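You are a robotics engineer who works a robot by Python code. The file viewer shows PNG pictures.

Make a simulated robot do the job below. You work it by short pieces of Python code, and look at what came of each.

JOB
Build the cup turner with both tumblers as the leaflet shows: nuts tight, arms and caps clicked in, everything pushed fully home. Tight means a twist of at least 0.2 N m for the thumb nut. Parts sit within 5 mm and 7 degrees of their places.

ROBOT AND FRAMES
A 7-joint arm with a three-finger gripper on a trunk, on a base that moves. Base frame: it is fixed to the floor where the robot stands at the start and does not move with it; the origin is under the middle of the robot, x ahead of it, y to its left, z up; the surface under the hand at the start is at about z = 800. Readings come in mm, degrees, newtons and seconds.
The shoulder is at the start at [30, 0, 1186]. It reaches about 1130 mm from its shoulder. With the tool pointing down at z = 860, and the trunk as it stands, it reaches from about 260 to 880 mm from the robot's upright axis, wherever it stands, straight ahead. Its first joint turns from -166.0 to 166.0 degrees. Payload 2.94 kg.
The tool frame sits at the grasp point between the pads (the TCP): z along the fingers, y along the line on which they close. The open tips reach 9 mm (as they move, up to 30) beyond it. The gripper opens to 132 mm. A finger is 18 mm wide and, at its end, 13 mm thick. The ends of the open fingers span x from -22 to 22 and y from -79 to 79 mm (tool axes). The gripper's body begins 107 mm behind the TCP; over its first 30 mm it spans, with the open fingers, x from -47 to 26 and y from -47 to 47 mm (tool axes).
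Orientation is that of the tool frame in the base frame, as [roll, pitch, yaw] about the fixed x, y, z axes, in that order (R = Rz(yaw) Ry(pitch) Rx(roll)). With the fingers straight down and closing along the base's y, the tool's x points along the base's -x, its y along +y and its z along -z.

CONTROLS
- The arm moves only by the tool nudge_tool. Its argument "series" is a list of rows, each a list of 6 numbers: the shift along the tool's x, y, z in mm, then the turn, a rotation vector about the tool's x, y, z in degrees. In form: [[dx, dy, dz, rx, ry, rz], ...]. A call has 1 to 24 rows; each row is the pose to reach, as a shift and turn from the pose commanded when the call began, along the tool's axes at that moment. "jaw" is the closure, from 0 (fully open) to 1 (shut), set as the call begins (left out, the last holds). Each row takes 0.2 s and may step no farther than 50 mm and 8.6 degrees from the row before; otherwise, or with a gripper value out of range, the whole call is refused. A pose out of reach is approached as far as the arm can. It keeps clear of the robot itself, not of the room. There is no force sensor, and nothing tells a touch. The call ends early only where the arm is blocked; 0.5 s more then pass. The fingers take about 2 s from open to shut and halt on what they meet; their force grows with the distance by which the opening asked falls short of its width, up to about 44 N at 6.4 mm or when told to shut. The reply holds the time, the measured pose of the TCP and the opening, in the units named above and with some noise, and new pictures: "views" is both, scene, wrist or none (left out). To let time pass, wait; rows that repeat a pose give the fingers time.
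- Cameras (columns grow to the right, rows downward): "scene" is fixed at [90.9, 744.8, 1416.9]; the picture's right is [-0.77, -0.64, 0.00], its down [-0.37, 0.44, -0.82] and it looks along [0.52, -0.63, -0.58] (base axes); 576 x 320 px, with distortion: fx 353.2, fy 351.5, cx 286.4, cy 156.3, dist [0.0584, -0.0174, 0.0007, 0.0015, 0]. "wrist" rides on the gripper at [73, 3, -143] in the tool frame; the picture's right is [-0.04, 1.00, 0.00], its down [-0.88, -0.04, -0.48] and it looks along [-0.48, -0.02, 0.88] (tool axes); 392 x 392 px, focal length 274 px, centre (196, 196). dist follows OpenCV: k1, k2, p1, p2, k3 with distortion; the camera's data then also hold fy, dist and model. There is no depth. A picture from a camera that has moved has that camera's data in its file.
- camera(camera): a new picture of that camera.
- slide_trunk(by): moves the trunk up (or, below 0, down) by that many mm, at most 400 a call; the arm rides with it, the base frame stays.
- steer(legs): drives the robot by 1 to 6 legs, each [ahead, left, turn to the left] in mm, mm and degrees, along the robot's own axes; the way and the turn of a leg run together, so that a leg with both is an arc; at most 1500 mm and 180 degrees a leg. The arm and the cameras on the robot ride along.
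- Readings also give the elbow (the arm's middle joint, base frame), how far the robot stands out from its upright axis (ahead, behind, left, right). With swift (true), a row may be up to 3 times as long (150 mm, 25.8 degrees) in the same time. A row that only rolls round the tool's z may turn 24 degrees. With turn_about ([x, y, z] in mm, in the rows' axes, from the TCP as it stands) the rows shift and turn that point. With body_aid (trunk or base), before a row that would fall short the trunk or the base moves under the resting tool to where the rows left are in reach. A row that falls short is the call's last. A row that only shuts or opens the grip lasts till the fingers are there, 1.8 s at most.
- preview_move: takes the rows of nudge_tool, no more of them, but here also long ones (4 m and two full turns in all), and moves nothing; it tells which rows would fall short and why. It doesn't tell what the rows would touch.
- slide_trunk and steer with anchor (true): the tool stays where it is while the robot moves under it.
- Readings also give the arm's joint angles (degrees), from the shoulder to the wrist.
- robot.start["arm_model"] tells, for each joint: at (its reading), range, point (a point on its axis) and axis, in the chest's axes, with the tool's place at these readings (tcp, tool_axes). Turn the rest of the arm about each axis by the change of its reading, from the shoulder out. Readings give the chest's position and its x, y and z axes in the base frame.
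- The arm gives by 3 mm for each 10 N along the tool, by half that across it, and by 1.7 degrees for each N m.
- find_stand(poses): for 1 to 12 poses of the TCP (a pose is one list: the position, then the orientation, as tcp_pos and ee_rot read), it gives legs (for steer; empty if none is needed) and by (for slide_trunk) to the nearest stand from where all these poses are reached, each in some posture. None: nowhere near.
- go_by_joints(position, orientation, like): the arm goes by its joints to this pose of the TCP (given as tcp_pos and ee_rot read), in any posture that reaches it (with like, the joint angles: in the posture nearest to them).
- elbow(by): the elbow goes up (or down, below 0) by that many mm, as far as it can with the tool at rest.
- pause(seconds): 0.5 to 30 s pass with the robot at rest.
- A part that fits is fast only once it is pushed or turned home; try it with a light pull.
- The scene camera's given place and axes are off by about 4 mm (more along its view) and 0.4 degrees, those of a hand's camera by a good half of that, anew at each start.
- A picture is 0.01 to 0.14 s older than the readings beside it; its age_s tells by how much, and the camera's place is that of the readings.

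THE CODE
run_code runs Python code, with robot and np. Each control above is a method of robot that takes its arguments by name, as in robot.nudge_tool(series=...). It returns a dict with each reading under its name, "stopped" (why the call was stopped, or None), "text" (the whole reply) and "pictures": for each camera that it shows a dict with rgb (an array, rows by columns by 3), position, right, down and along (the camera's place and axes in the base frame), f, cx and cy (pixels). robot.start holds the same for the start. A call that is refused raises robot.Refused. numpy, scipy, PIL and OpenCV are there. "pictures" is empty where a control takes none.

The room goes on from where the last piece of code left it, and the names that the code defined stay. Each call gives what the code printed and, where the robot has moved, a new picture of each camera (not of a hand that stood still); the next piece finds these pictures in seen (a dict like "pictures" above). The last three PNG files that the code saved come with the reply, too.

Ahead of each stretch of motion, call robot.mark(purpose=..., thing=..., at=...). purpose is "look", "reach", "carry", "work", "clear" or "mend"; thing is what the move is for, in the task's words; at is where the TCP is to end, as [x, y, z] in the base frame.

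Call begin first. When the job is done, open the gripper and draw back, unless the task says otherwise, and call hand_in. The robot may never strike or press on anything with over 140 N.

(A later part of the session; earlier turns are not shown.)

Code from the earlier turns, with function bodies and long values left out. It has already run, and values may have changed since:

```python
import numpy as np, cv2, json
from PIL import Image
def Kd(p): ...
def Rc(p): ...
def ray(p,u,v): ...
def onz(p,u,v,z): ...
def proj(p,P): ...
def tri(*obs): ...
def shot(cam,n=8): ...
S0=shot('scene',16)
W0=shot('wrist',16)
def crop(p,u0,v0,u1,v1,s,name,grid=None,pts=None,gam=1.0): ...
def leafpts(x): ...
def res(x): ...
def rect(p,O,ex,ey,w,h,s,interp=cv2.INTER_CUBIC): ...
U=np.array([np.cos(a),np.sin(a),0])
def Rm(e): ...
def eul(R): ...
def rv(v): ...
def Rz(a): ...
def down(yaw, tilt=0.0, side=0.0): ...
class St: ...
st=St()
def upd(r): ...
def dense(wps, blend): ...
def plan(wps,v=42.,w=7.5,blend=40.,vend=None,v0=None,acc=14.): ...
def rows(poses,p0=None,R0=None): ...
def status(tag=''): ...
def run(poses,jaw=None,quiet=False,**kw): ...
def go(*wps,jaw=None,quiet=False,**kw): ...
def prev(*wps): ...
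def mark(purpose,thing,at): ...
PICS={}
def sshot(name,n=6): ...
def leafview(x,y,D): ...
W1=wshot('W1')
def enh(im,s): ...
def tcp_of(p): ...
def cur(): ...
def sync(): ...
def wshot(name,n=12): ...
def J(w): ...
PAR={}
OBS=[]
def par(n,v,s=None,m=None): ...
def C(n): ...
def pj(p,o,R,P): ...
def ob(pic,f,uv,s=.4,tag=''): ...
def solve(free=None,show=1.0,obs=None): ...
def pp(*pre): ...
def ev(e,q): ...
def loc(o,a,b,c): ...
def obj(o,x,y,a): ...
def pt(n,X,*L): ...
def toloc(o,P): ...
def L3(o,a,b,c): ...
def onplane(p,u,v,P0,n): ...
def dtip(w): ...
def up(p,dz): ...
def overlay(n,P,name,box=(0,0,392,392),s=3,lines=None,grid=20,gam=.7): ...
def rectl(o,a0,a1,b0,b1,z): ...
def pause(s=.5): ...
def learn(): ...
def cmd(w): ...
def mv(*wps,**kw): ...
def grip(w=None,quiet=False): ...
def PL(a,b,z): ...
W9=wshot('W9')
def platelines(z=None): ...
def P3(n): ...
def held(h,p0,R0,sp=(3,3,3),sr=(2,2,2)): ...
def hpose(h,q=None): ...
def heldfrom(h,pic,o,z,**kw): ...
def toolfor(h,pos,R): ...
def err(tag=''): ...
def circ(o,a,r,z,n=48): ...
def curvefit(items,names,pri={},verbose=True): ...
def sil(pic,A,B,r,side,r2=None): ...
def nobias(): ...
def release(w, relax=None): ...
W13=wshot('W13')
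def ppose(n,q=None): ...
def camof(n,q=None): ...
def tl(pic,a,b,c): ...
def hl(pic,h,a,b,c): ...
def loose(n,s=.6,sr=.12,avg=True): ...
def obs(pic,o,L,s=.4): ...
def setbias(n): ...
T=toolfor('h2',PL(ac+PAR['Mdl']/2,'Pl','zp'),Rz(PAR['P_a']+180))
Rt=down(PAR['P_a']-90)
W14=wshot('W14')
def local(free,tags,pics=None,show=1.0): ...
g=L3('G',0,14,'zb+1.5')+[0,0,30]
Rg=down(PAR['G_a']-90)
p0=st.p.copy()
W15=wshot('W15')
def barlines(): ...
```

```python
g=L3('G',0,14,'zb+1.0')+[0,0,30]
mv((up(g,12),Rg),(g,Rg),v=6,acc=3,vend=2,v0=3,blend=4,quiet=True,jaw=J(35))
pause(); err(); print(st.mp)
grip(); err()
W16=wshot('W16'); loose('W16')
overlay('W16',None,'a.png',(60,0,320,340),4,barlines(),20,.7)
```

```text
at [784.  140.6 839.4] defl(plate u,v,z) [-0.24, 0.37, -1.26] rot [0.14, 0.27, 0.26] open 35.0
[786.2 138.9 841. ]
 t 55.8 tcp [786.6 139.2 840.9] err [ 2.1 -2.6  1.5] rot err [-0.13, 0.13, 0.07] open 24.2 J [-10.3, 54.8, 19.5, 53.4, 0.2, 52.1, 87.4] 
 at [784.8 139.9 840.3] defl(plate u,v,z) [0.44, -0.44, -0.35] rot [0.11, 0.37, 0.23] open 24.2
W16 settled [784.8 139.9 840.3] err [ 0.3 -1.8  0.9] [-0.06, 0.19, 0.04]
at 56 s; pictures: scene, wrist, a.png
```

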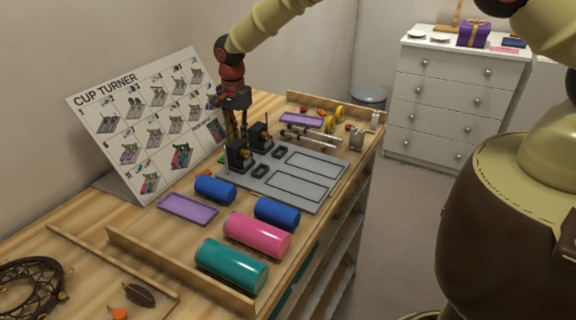

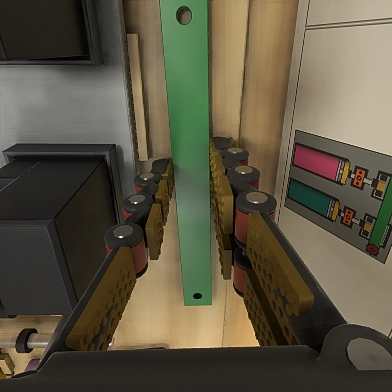

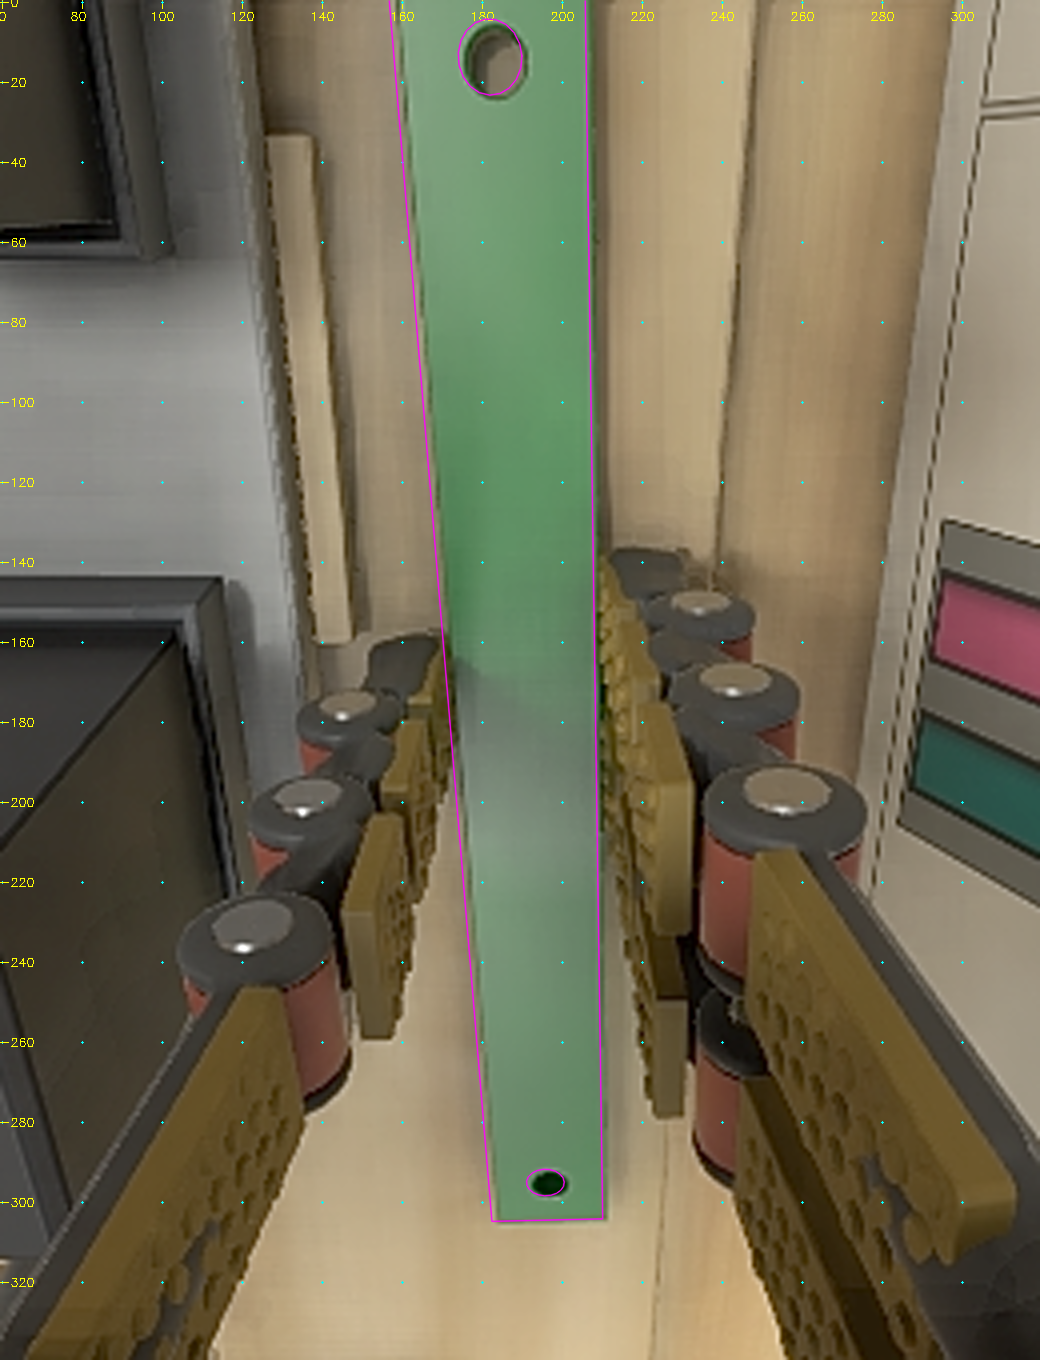

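```python
heldfrom('hg','W16','G','zb',sp=(1.5,1.5,.7),sr=(1.5,1,1))
T=toolfor('hg',PL(0,0,'zp+Psh+11'),Rz(PAR['P_a'])); Rt=down(PAR['P_a']-90); print(T[0],eul(T[1]))
mark('carry','green clamp bar',up(T[0],-36))
p0=st.p+st.b
mv((up(p0,125),Rg),(up(T[0],14),Rt),(T[0],Rt),blend=[45,12],v=24,acc=6,vend=2,v0=4)
pause()
W17=wshot('W17'); loose('W17'); setbias('W17')
overlay('W17',None,'a.png',(60,0,320,340),4,platelines(),20,.7)
crop(W17,155,0,215,45,18,'b.png',5,gam=.7)
crop(W17,170,260,230,315,18,'c.png',5,gam=.7)
```

```text
[709.5 183.7 961.1] [-179.7   -0.2  100.6]
 t 58.7 tcp [709.1 182.7 961.2] err [-0.6 -2.5  1.4] rot err [0.19, 0.09, -0.02] open 24.2 J [-14.8, 35.4, 22.8, 68.9, 0.5, 52.7, 94.0] 
W17 settled [709.3 183.1 960.6] err [-0.4 -2.1  0.8] [0.12, -0.02, -0.0]
bias [-0.4 -2.2  1.1] [0.11, 0.02, -0.01]
at 59 s; pictures: scene, wrist, a.png, b.png, c.png
```

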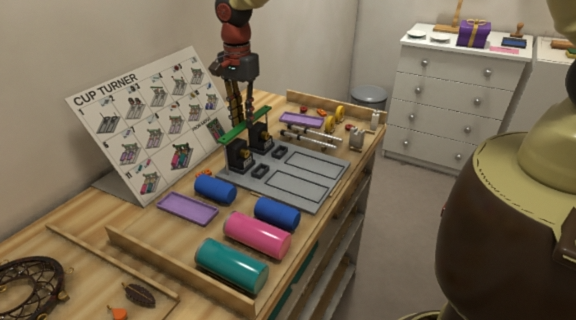

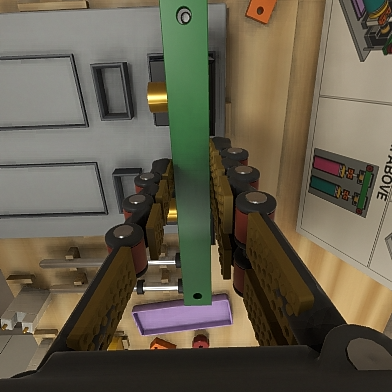

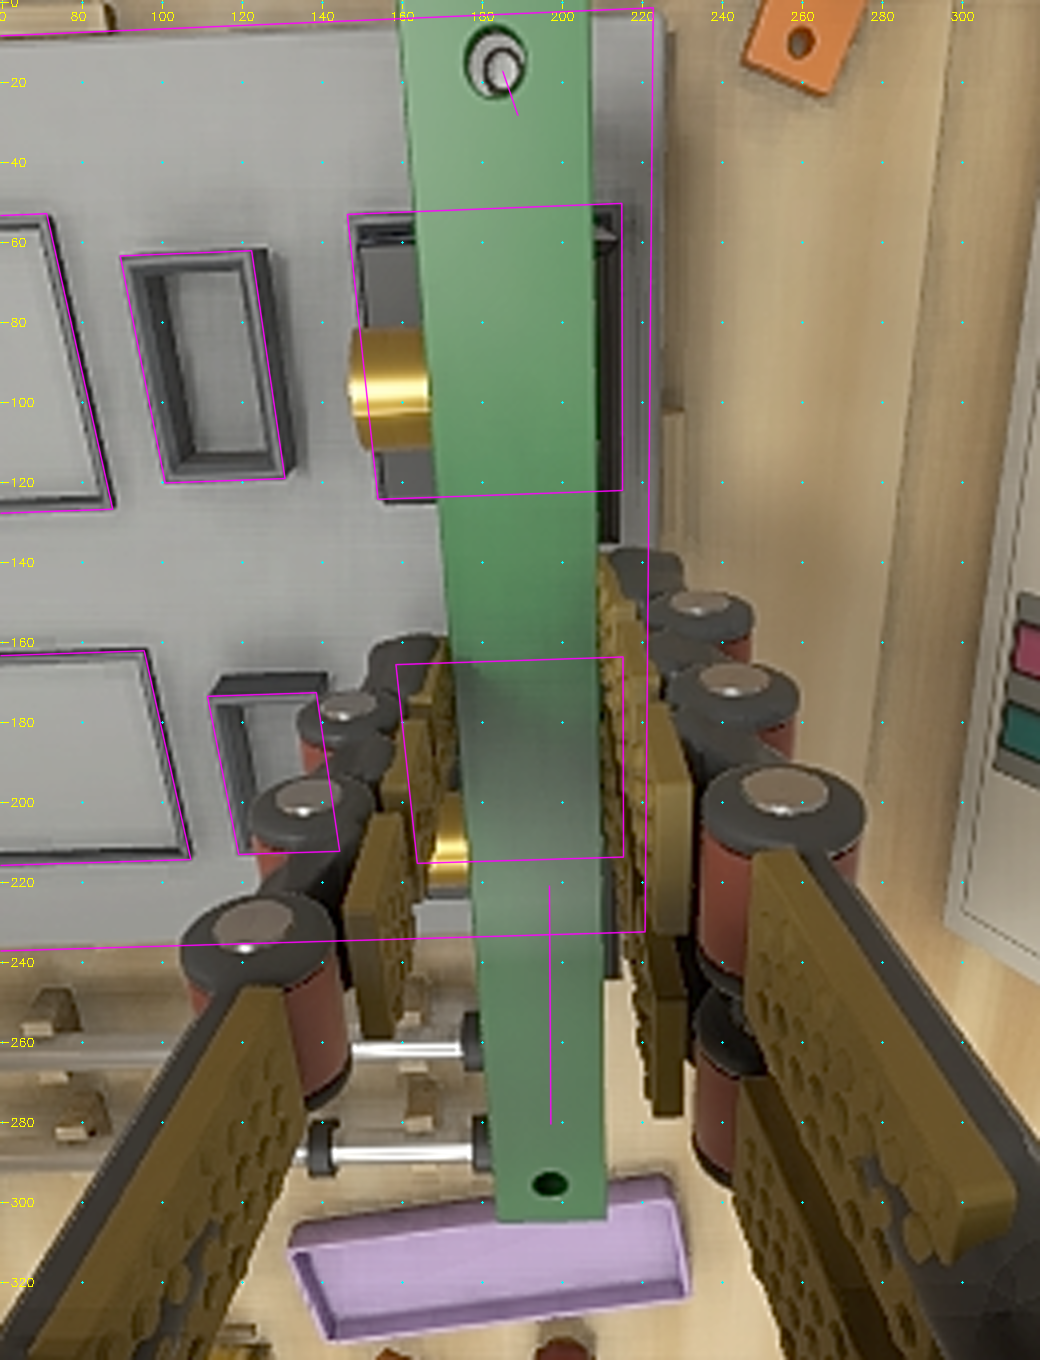

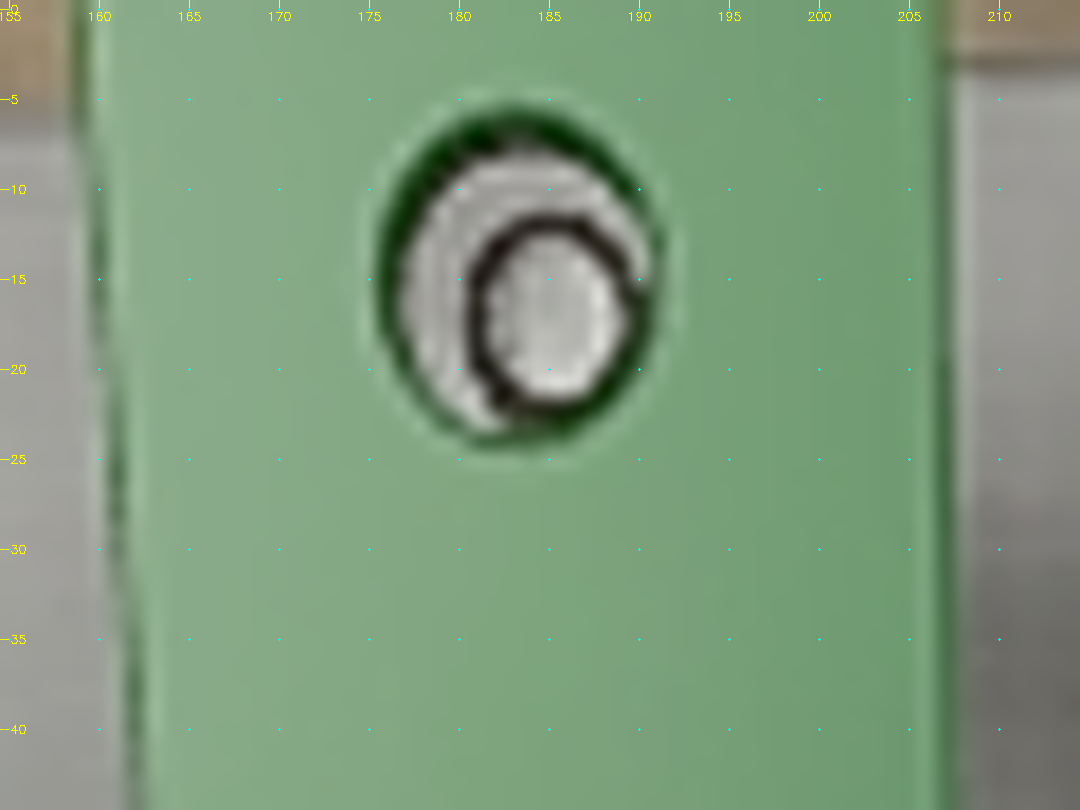

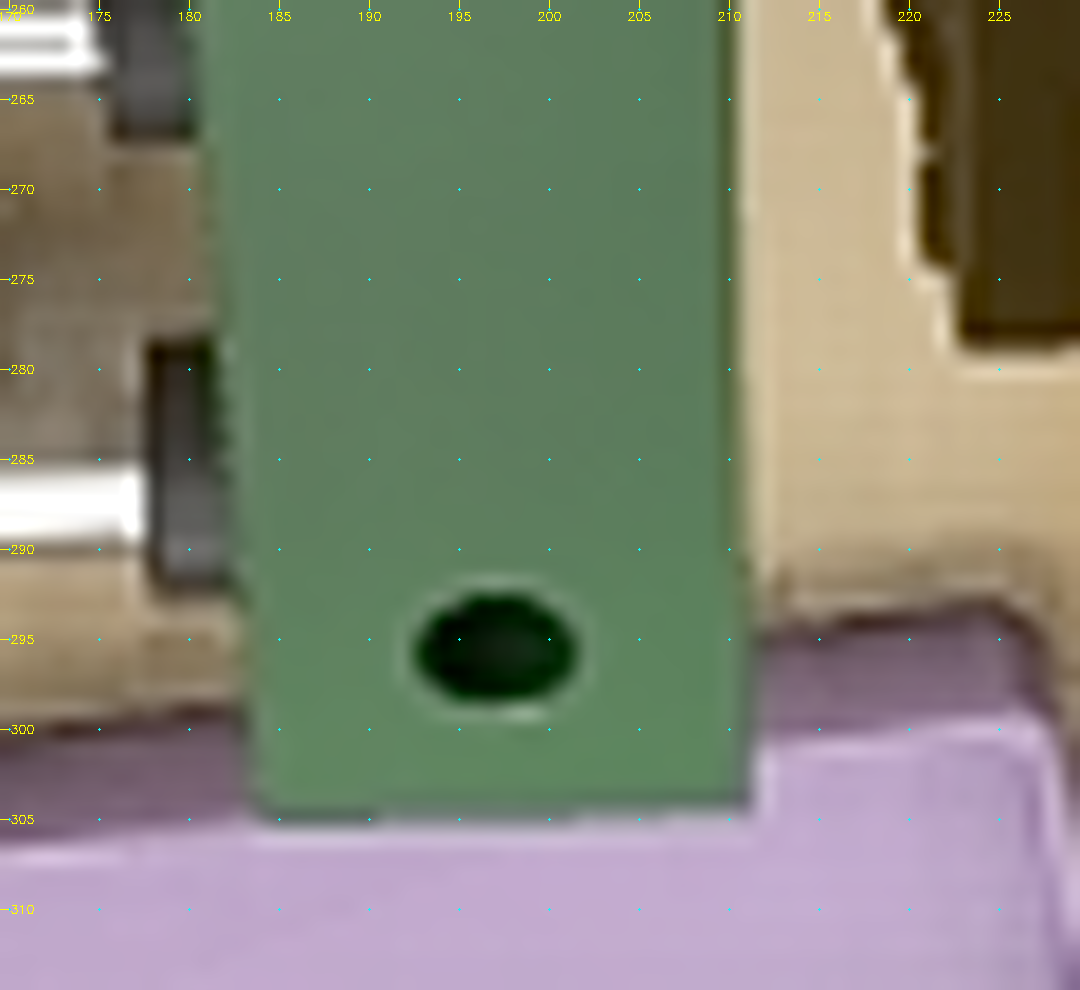

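```python
obs('W17','P',[(0,'Pst','zp+Psh',185.3,17)],.25)
obs('W17','P',[('Ba0','Pl+Bw','zp+Bh',89.5,63.5),('Ba1','Pl+Bw','zp+Bh',122.3,62),('Ba0','Pl-Bw','zp+Bh',101,120.2),('Ba1','Pl-Bw','zp+Bh',131,119),('Ta1','Pl+Tw','zp+Th',71.3,53),('Ta1','Pl-Tw','zp+Th',87.7,126.5),('Ta1','-Pl+Tw','zp+Th',95.7,162),('Ta1','-Pl-Tw','zp+Th',106.8,214),('Ba0','-Pl+Bw','zp+Bh',111.5,173.5),('Ba1','-Pl+Bw','zp+Bh',138.7,172.3)],.6)
obs('W17','hg',[(0,'GH','GT',183.3,14.8),(0,'-GH','GT',197,295.6),('-GW','-GL','GT',183.5,305.3),('GW','-GL','GT',211.3,304.7)],.25)
local(['W17','hg'],['P ','hg '],['W17']); pp('W17','hg'); setbias('W17')
def hworld(pic,h,a,b,c): return hl(pic,h,a,b,c)(PAR)
for s in (1,-1): print(toloc('P',hworld('W17','hg',0,s*PAR['GH'],0)))
T=toolfor('hg',PL(0,0,'zp+MH'),Rz(PAR['P_a'])); print(T[0],eul(T[1]),ppose('W17')[0],eul(ppose('W17')[1]))
```

```text
rms 0.23916468788586637
hg_tx=-13.55±0.13; hg_rx=-0.07±0.76; hg_ty=-0.23±0.12; hg_ry=0.06±0.39; hg_tz=30.66±0.62; hg_rz=-0.08±0.05; W17.x=-0.17±0.19; W17.rx=-0.01±0.10; W17.y=-0.25±0.16; W17.ry=0.05±0.09; W17.z=0.36±0.45; W17.rz=-0.02±0.08
bias [-0.5 -2.3  1.1] [0.12, 0.03, -0.02]
[ -0.4  99.3 930.6]
[  -0.4 -100.5  929.9]
[709.5 183.7 924.9] [-179.6   -0.1  100.5] [709.1 182.9 961. ] [-179.8   -0.3  100.5]
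at 59 s; pictures: none, as the robot has not moved
```

```python
Rt=down(PAR['P_a']-90+.1)
mv((up(T[0],30),Rt),(up(T[0],17),Rt),v=4,acc=2,vend=2,v0=2,blend=2,quiet=True); p,R=err()
assert p[2]-(T[0][2]+17)<4.5
mv((up(T[0],-2.5),Rt),v=5,acc=2,vend=2,v0=3,quiet=True); pause(); err(); print(st.mp)
W18=wshot('W18'); loose('W18')
overlay('W18',None,'a.png',(60,0,320,340),3,platelines(),20,.7)
```

```text
at [710.9 185.5 942.5] defl(plate u,v,z) [1.7, 1.6, 0.63] rot [-0.11, 0.15, 0.07] open 24.2
 at [710.2 184.7 937.8] defl(plate u,v,z) [0.86, 0.95, 15.4] rot [0.06, 0.3, 0.11] open 24.2
[710.2 183.  938.9]
W18 settled [710.2 184.7 937.8] err [ 0.1 -1.3 16.5] [0.17, 0.33, 0.09]
at 62 s; pictures: scene, wrist, a.png
```

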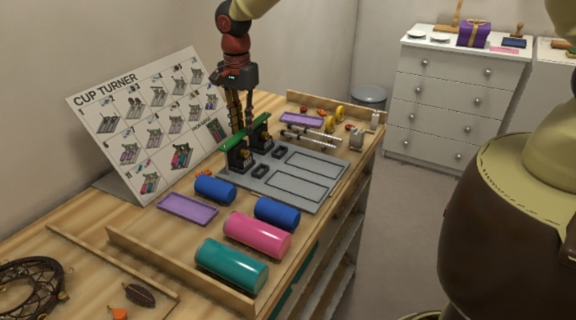

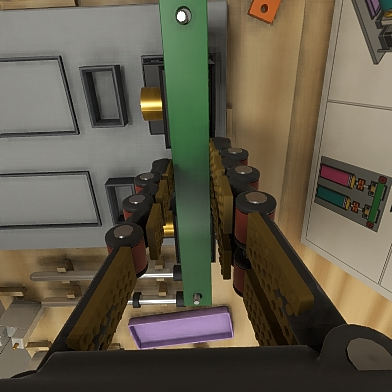

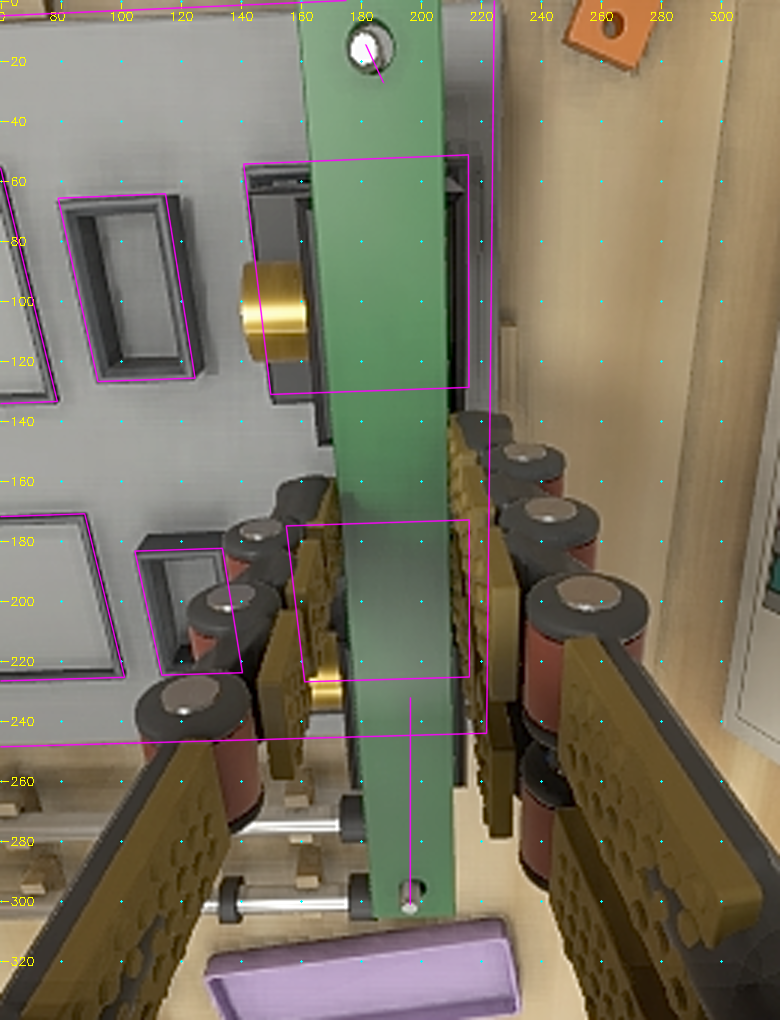

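```python
mark('mend','green clamp bar',up(T[0],13))
go((up(st.p,14),st.R),v=7,acc=4,vend=3,v0=4,quiet=True); pause(); err(); print(st.mp)
W19=wshot('W19',20); loose('W19'); S19=sshot('S19',10)
def mosaic(L,name,gam=.7):
    ims=[crop(p,*b,s,'t.png',5,gam=gam) for p,b,s in L]; H=max(i.shape[0] for i in ims)
    Image.fromarray(np.hstack([np.pad(i,((0,H-i.shape[0]),(0,6),(0,0))) for i in ims])).save(name)
    import os; os.remove('t.png')
mosaic([(W14,(172,72,200,120),16),(PICS['W10'],(182,205,206,270),12),(W9,(182,205,206,240),16),(W1,(120,165,155,220),14)],'a.png')
mosaic([(W19,(168,0,198,30),22),(W19,(182,282,212,312),22)],'b.png')
crop(S19,205,95,285,180,14,'c.png',5,gam=.6)
```

```text
at [710.7 185.5 937.7] defl(plate u,v,z) [1.54, 1.62, 1.32] rot [0.05, 0.16, 0.04] open 24.2
[710.1 183.  939. ]
W19 settled [710.7 185.5 937.7] err [ 0.7 -0.5  2.5] [0.17, 0.2, 0.02]
at 64 s; pictures: scene, wrist, a.png, b.png, c.png
```

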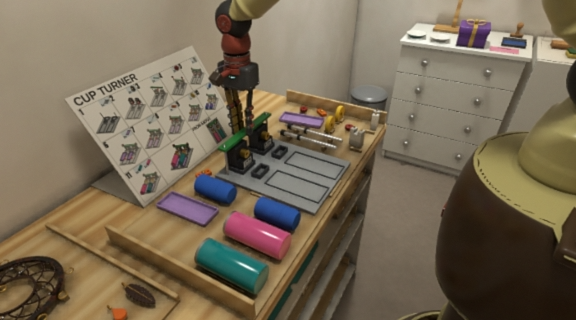

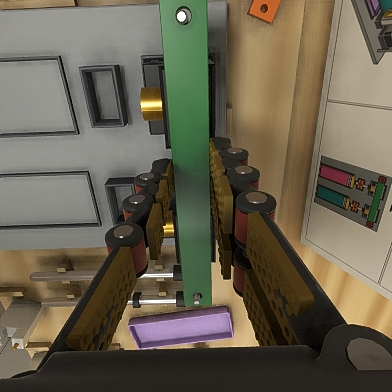

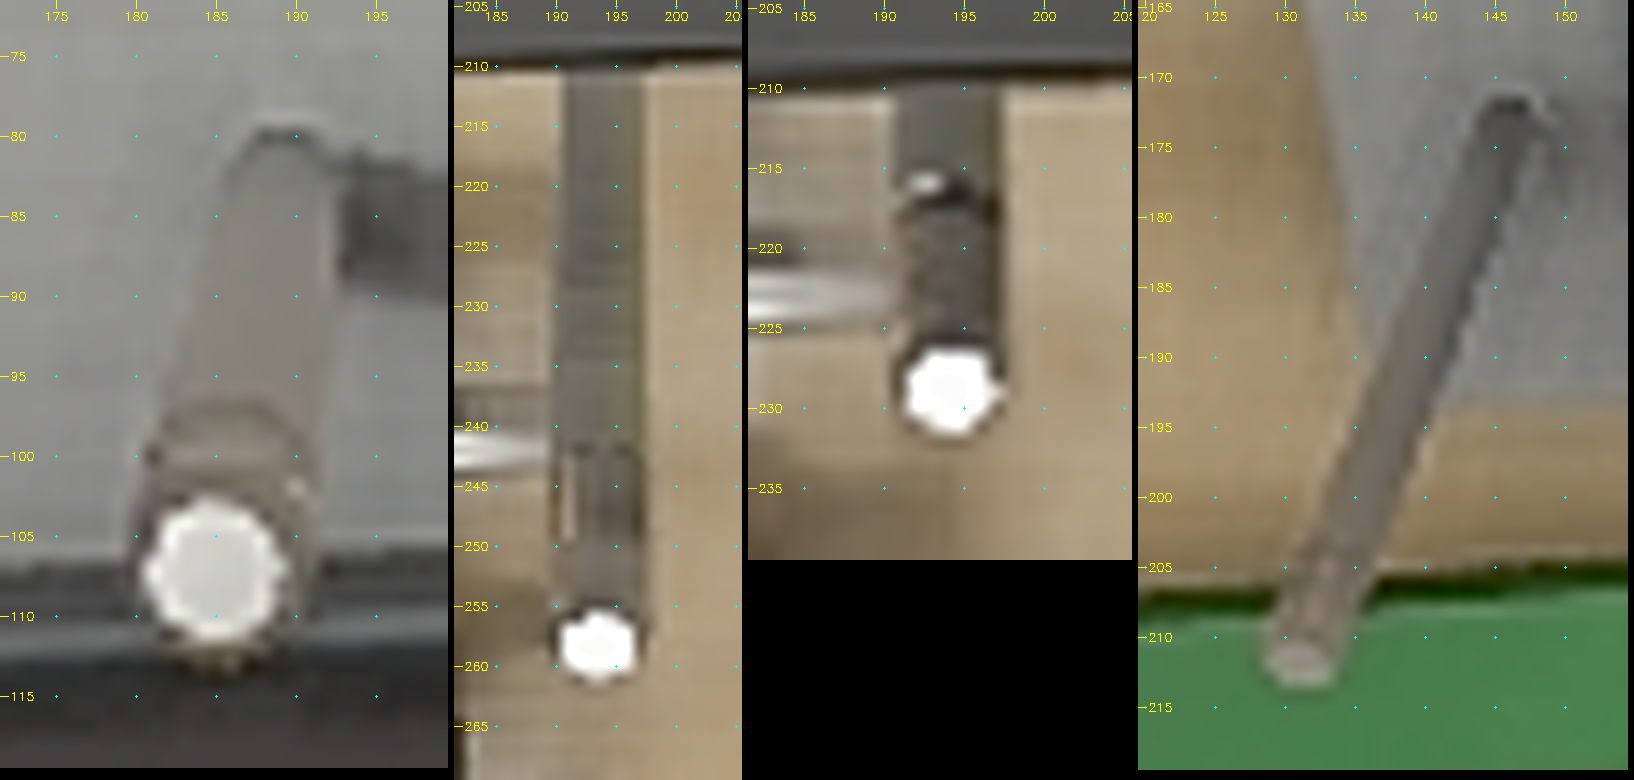

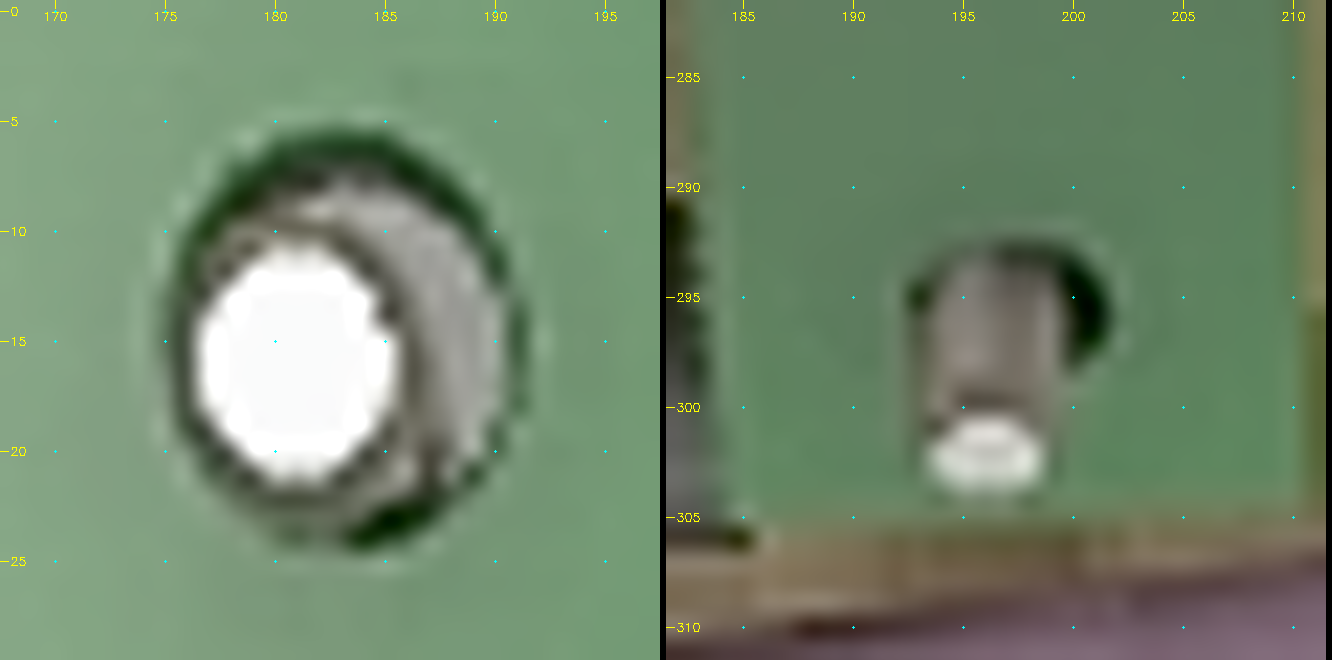

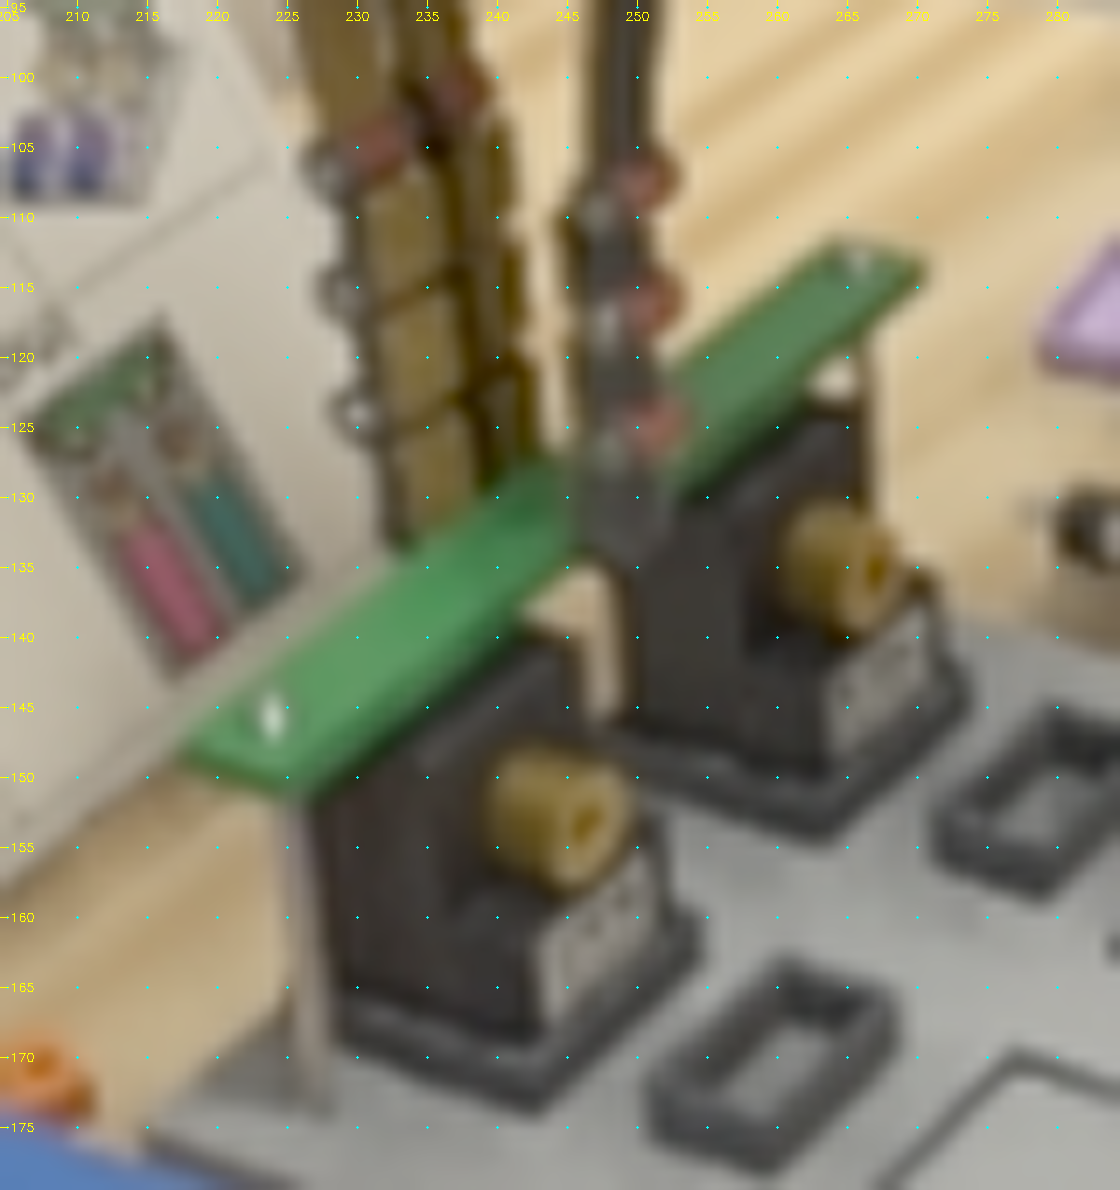

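```python
U=Rz(PAR['P_a'])[:,0]; V=Rz(PAR['P_a'])[:,1]
go((st.p-1.3*U-1.1*V+[0,0,2.5],st.R),v=3,v0=2,vend=2,quiet=True); pause(); err(); print(st.mp)
W20=wshot('W20',16); loose('W20')
mosaic([(W20,(168,0,198,30),20),(W20,(182,282,212,312),20)],'b.png')
```

```text
at [709.7 184.3 939.5] defl(plate u,v,z) [1.61, 1.73, 0.59] rot [-0.07, 0.07, 0.07] open 24.2
[709.5 183.2 939.7]
W20 settled [709.7 184.3 939.5] err [ 0.7 -0.3  1.7] [0.05, 0.1, 0.05]
at 65 s; pictures: scene, wrist, b.png
```

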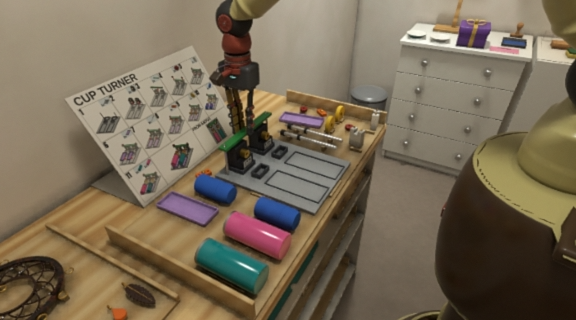

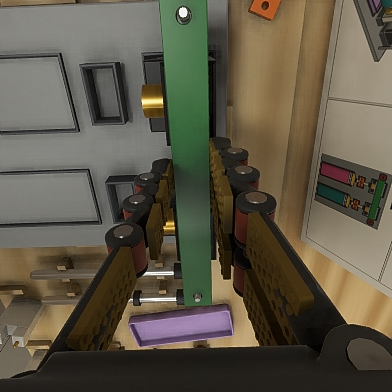

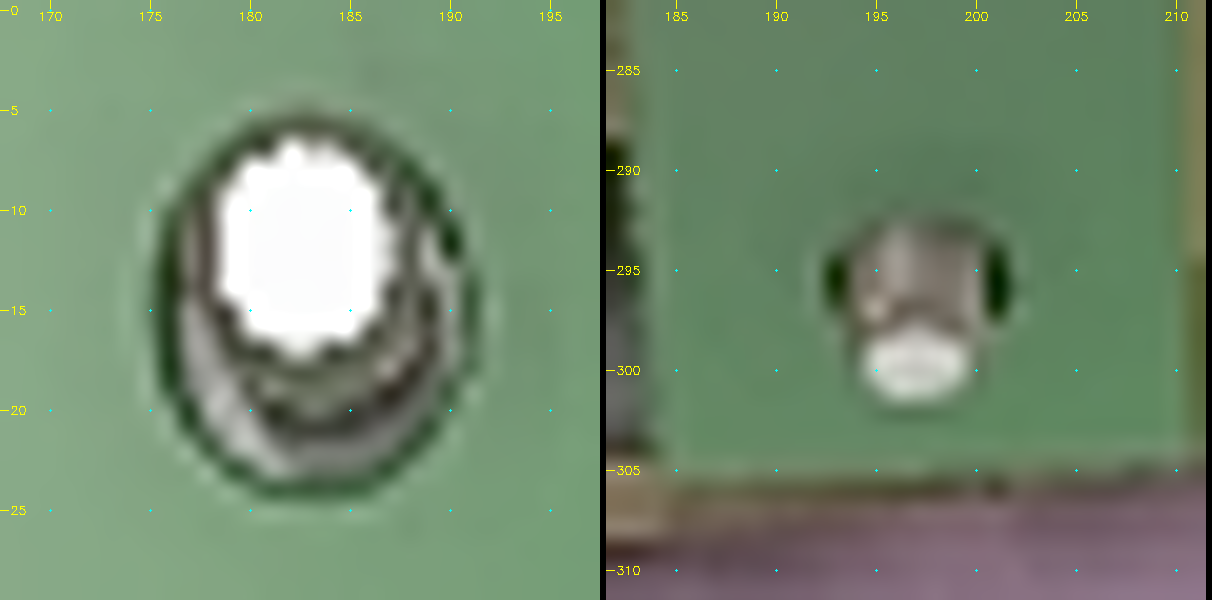

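```python
mark('carry','green clamp bar',T[0])
run([(st.p+.6*V,st.R),(st.p+.6*V-[0,0,2],st.R),(st.p+.6*V-[0,0,4.5],st.R),(st.p+.6*V-[0,0,7],st.R)],quiet=True); pause(); p,R=err(); print(st.mp)
W21=wshot('W21',16)
mosaic([(W21,(168,0,198,30),14),(W21,(182,282,212,322),14)],'b.png')
```

```text
at [708.5 185.  932.9] defl(plate u,v,z) [0.54, 2.01, 1.0] rot [-0.08, 0.06, 0.05] open 24.2
[708.9 182.9 932.8]
W21 settled [708.5 185.  932.9] err [-0.4 -0.3  2.1] [0.04, 0.1, 0.03]
at 67 s; pictures: scene, wrist, b.png
```

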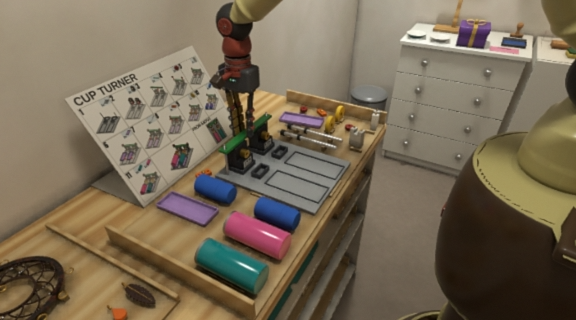

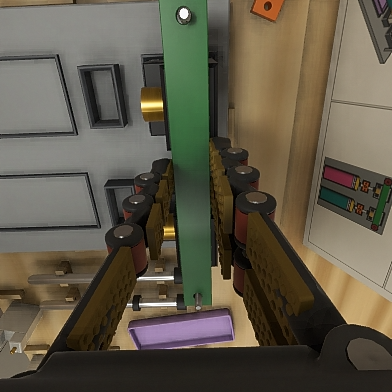

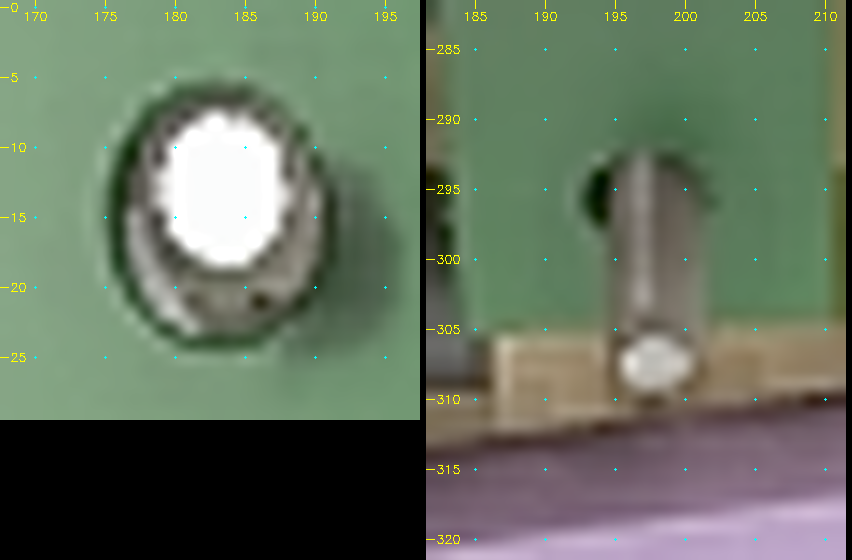

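```python
go((st.p+.4*U-[0,0,10],st.R),v=4,acc=2,v0=3,vend=2,quiet=True); pause(); p,R=err(); print(st.mp)
W22=wshot('W22',12); S22=sshot('S22')
crop(S22,205,95,285,180,9,'c.png',5,gam=.6)
mosaic([(W0,(122,152,154,184),16),(W0,(135,252,165,280),16),(S0,(335,115,362,137),16),(S0,(292,98,315,118),16)],'a.png')
mosaic([(PICS['W9'],(140,305,215,340),10),(PICS['W9'],(45,290,80,325),10)],'b.png')
```

```text
at [708.4 184.8 929.7] defl(plate u,v,z) [0.04, 1.86, 7.78] rot [0.02, 0.09, 0.05] open 24.2
[710.3 182.8 931.7]
W22 settled [708.4 184.8 929.7] err [-0.8 -0.5  8.9] [0.14, 0.13, 0.03]
at 68 s; pictures: scene, wrist, c.png, a.png, b.png
```

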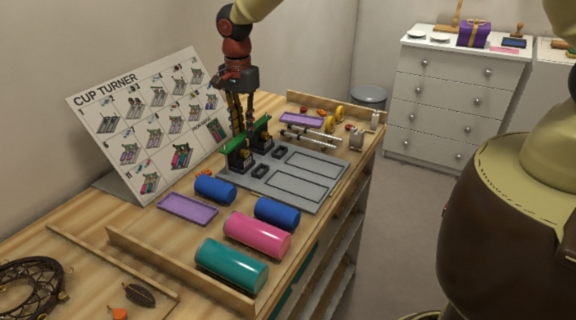

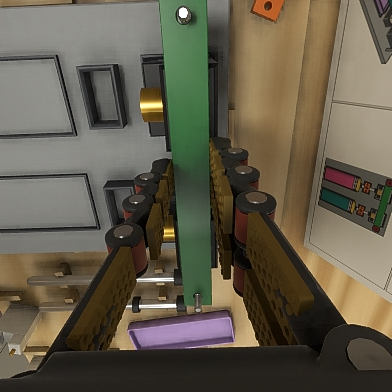

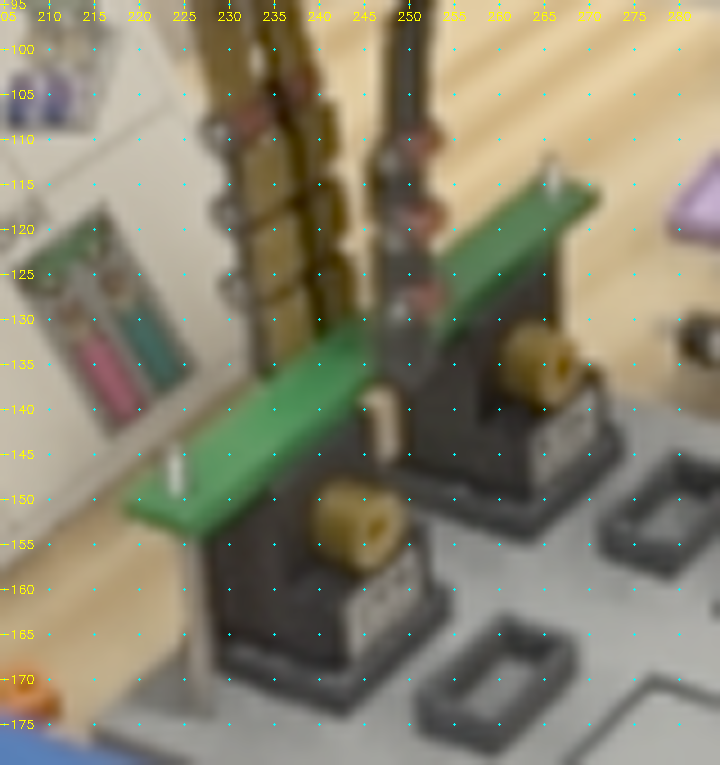

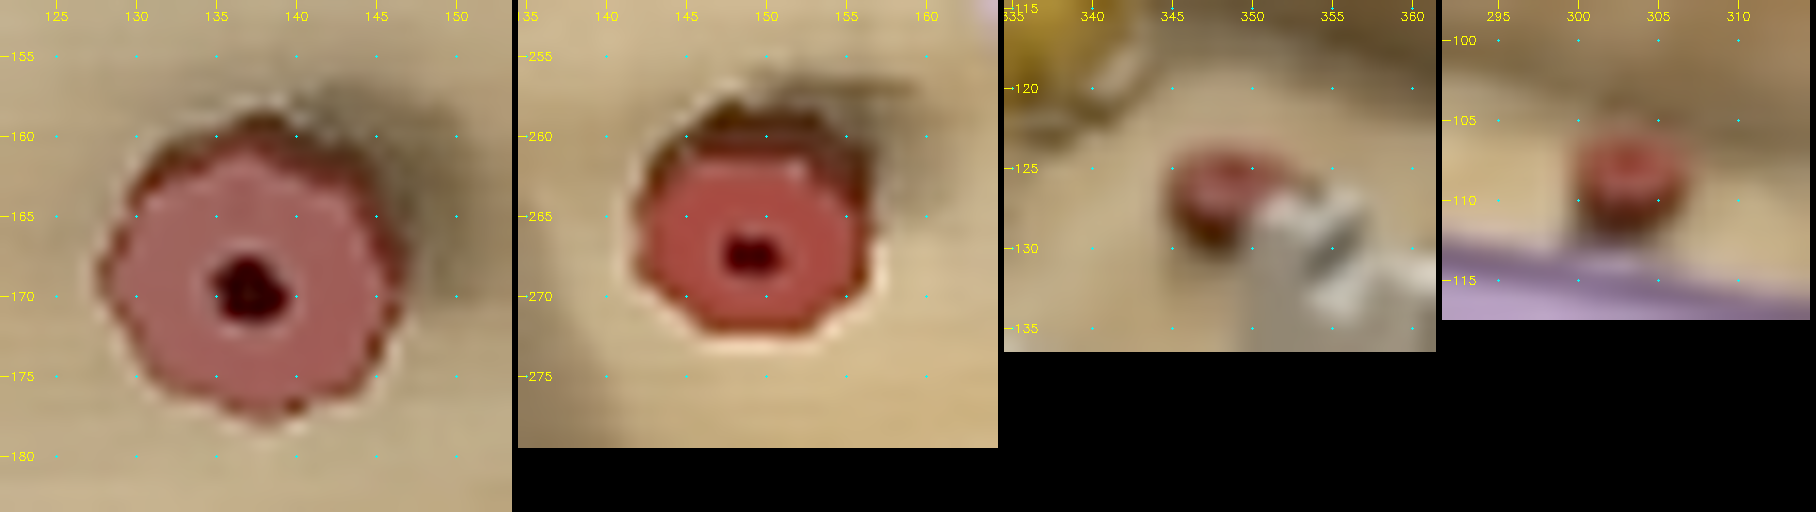

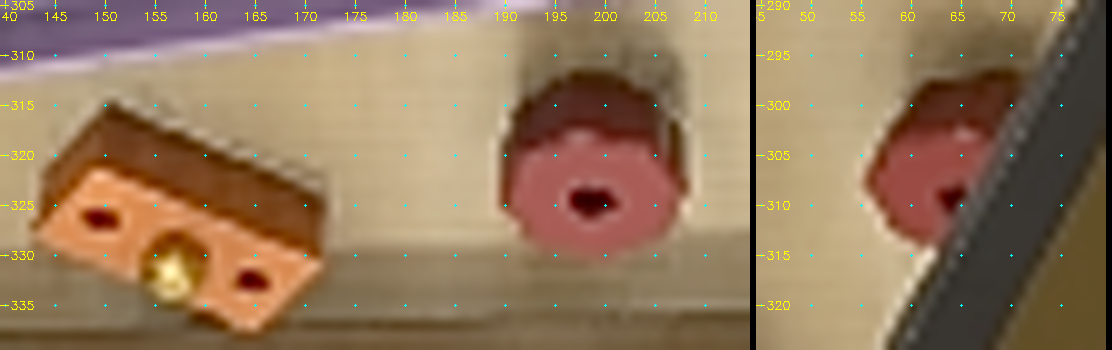

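```python
loose('W22'); loose('W14')
mosaic([(W14,(150,205,230,325),9),(W15,(0,140,125,290),7)],'a.png',gam=.5)
mosaic([(W22,(60,0,225,140),7),(W22,(182,282,212,322),14)],'b.png',gam=.6)
```

```text
at 68 s; pictures: a.png, b.png
```

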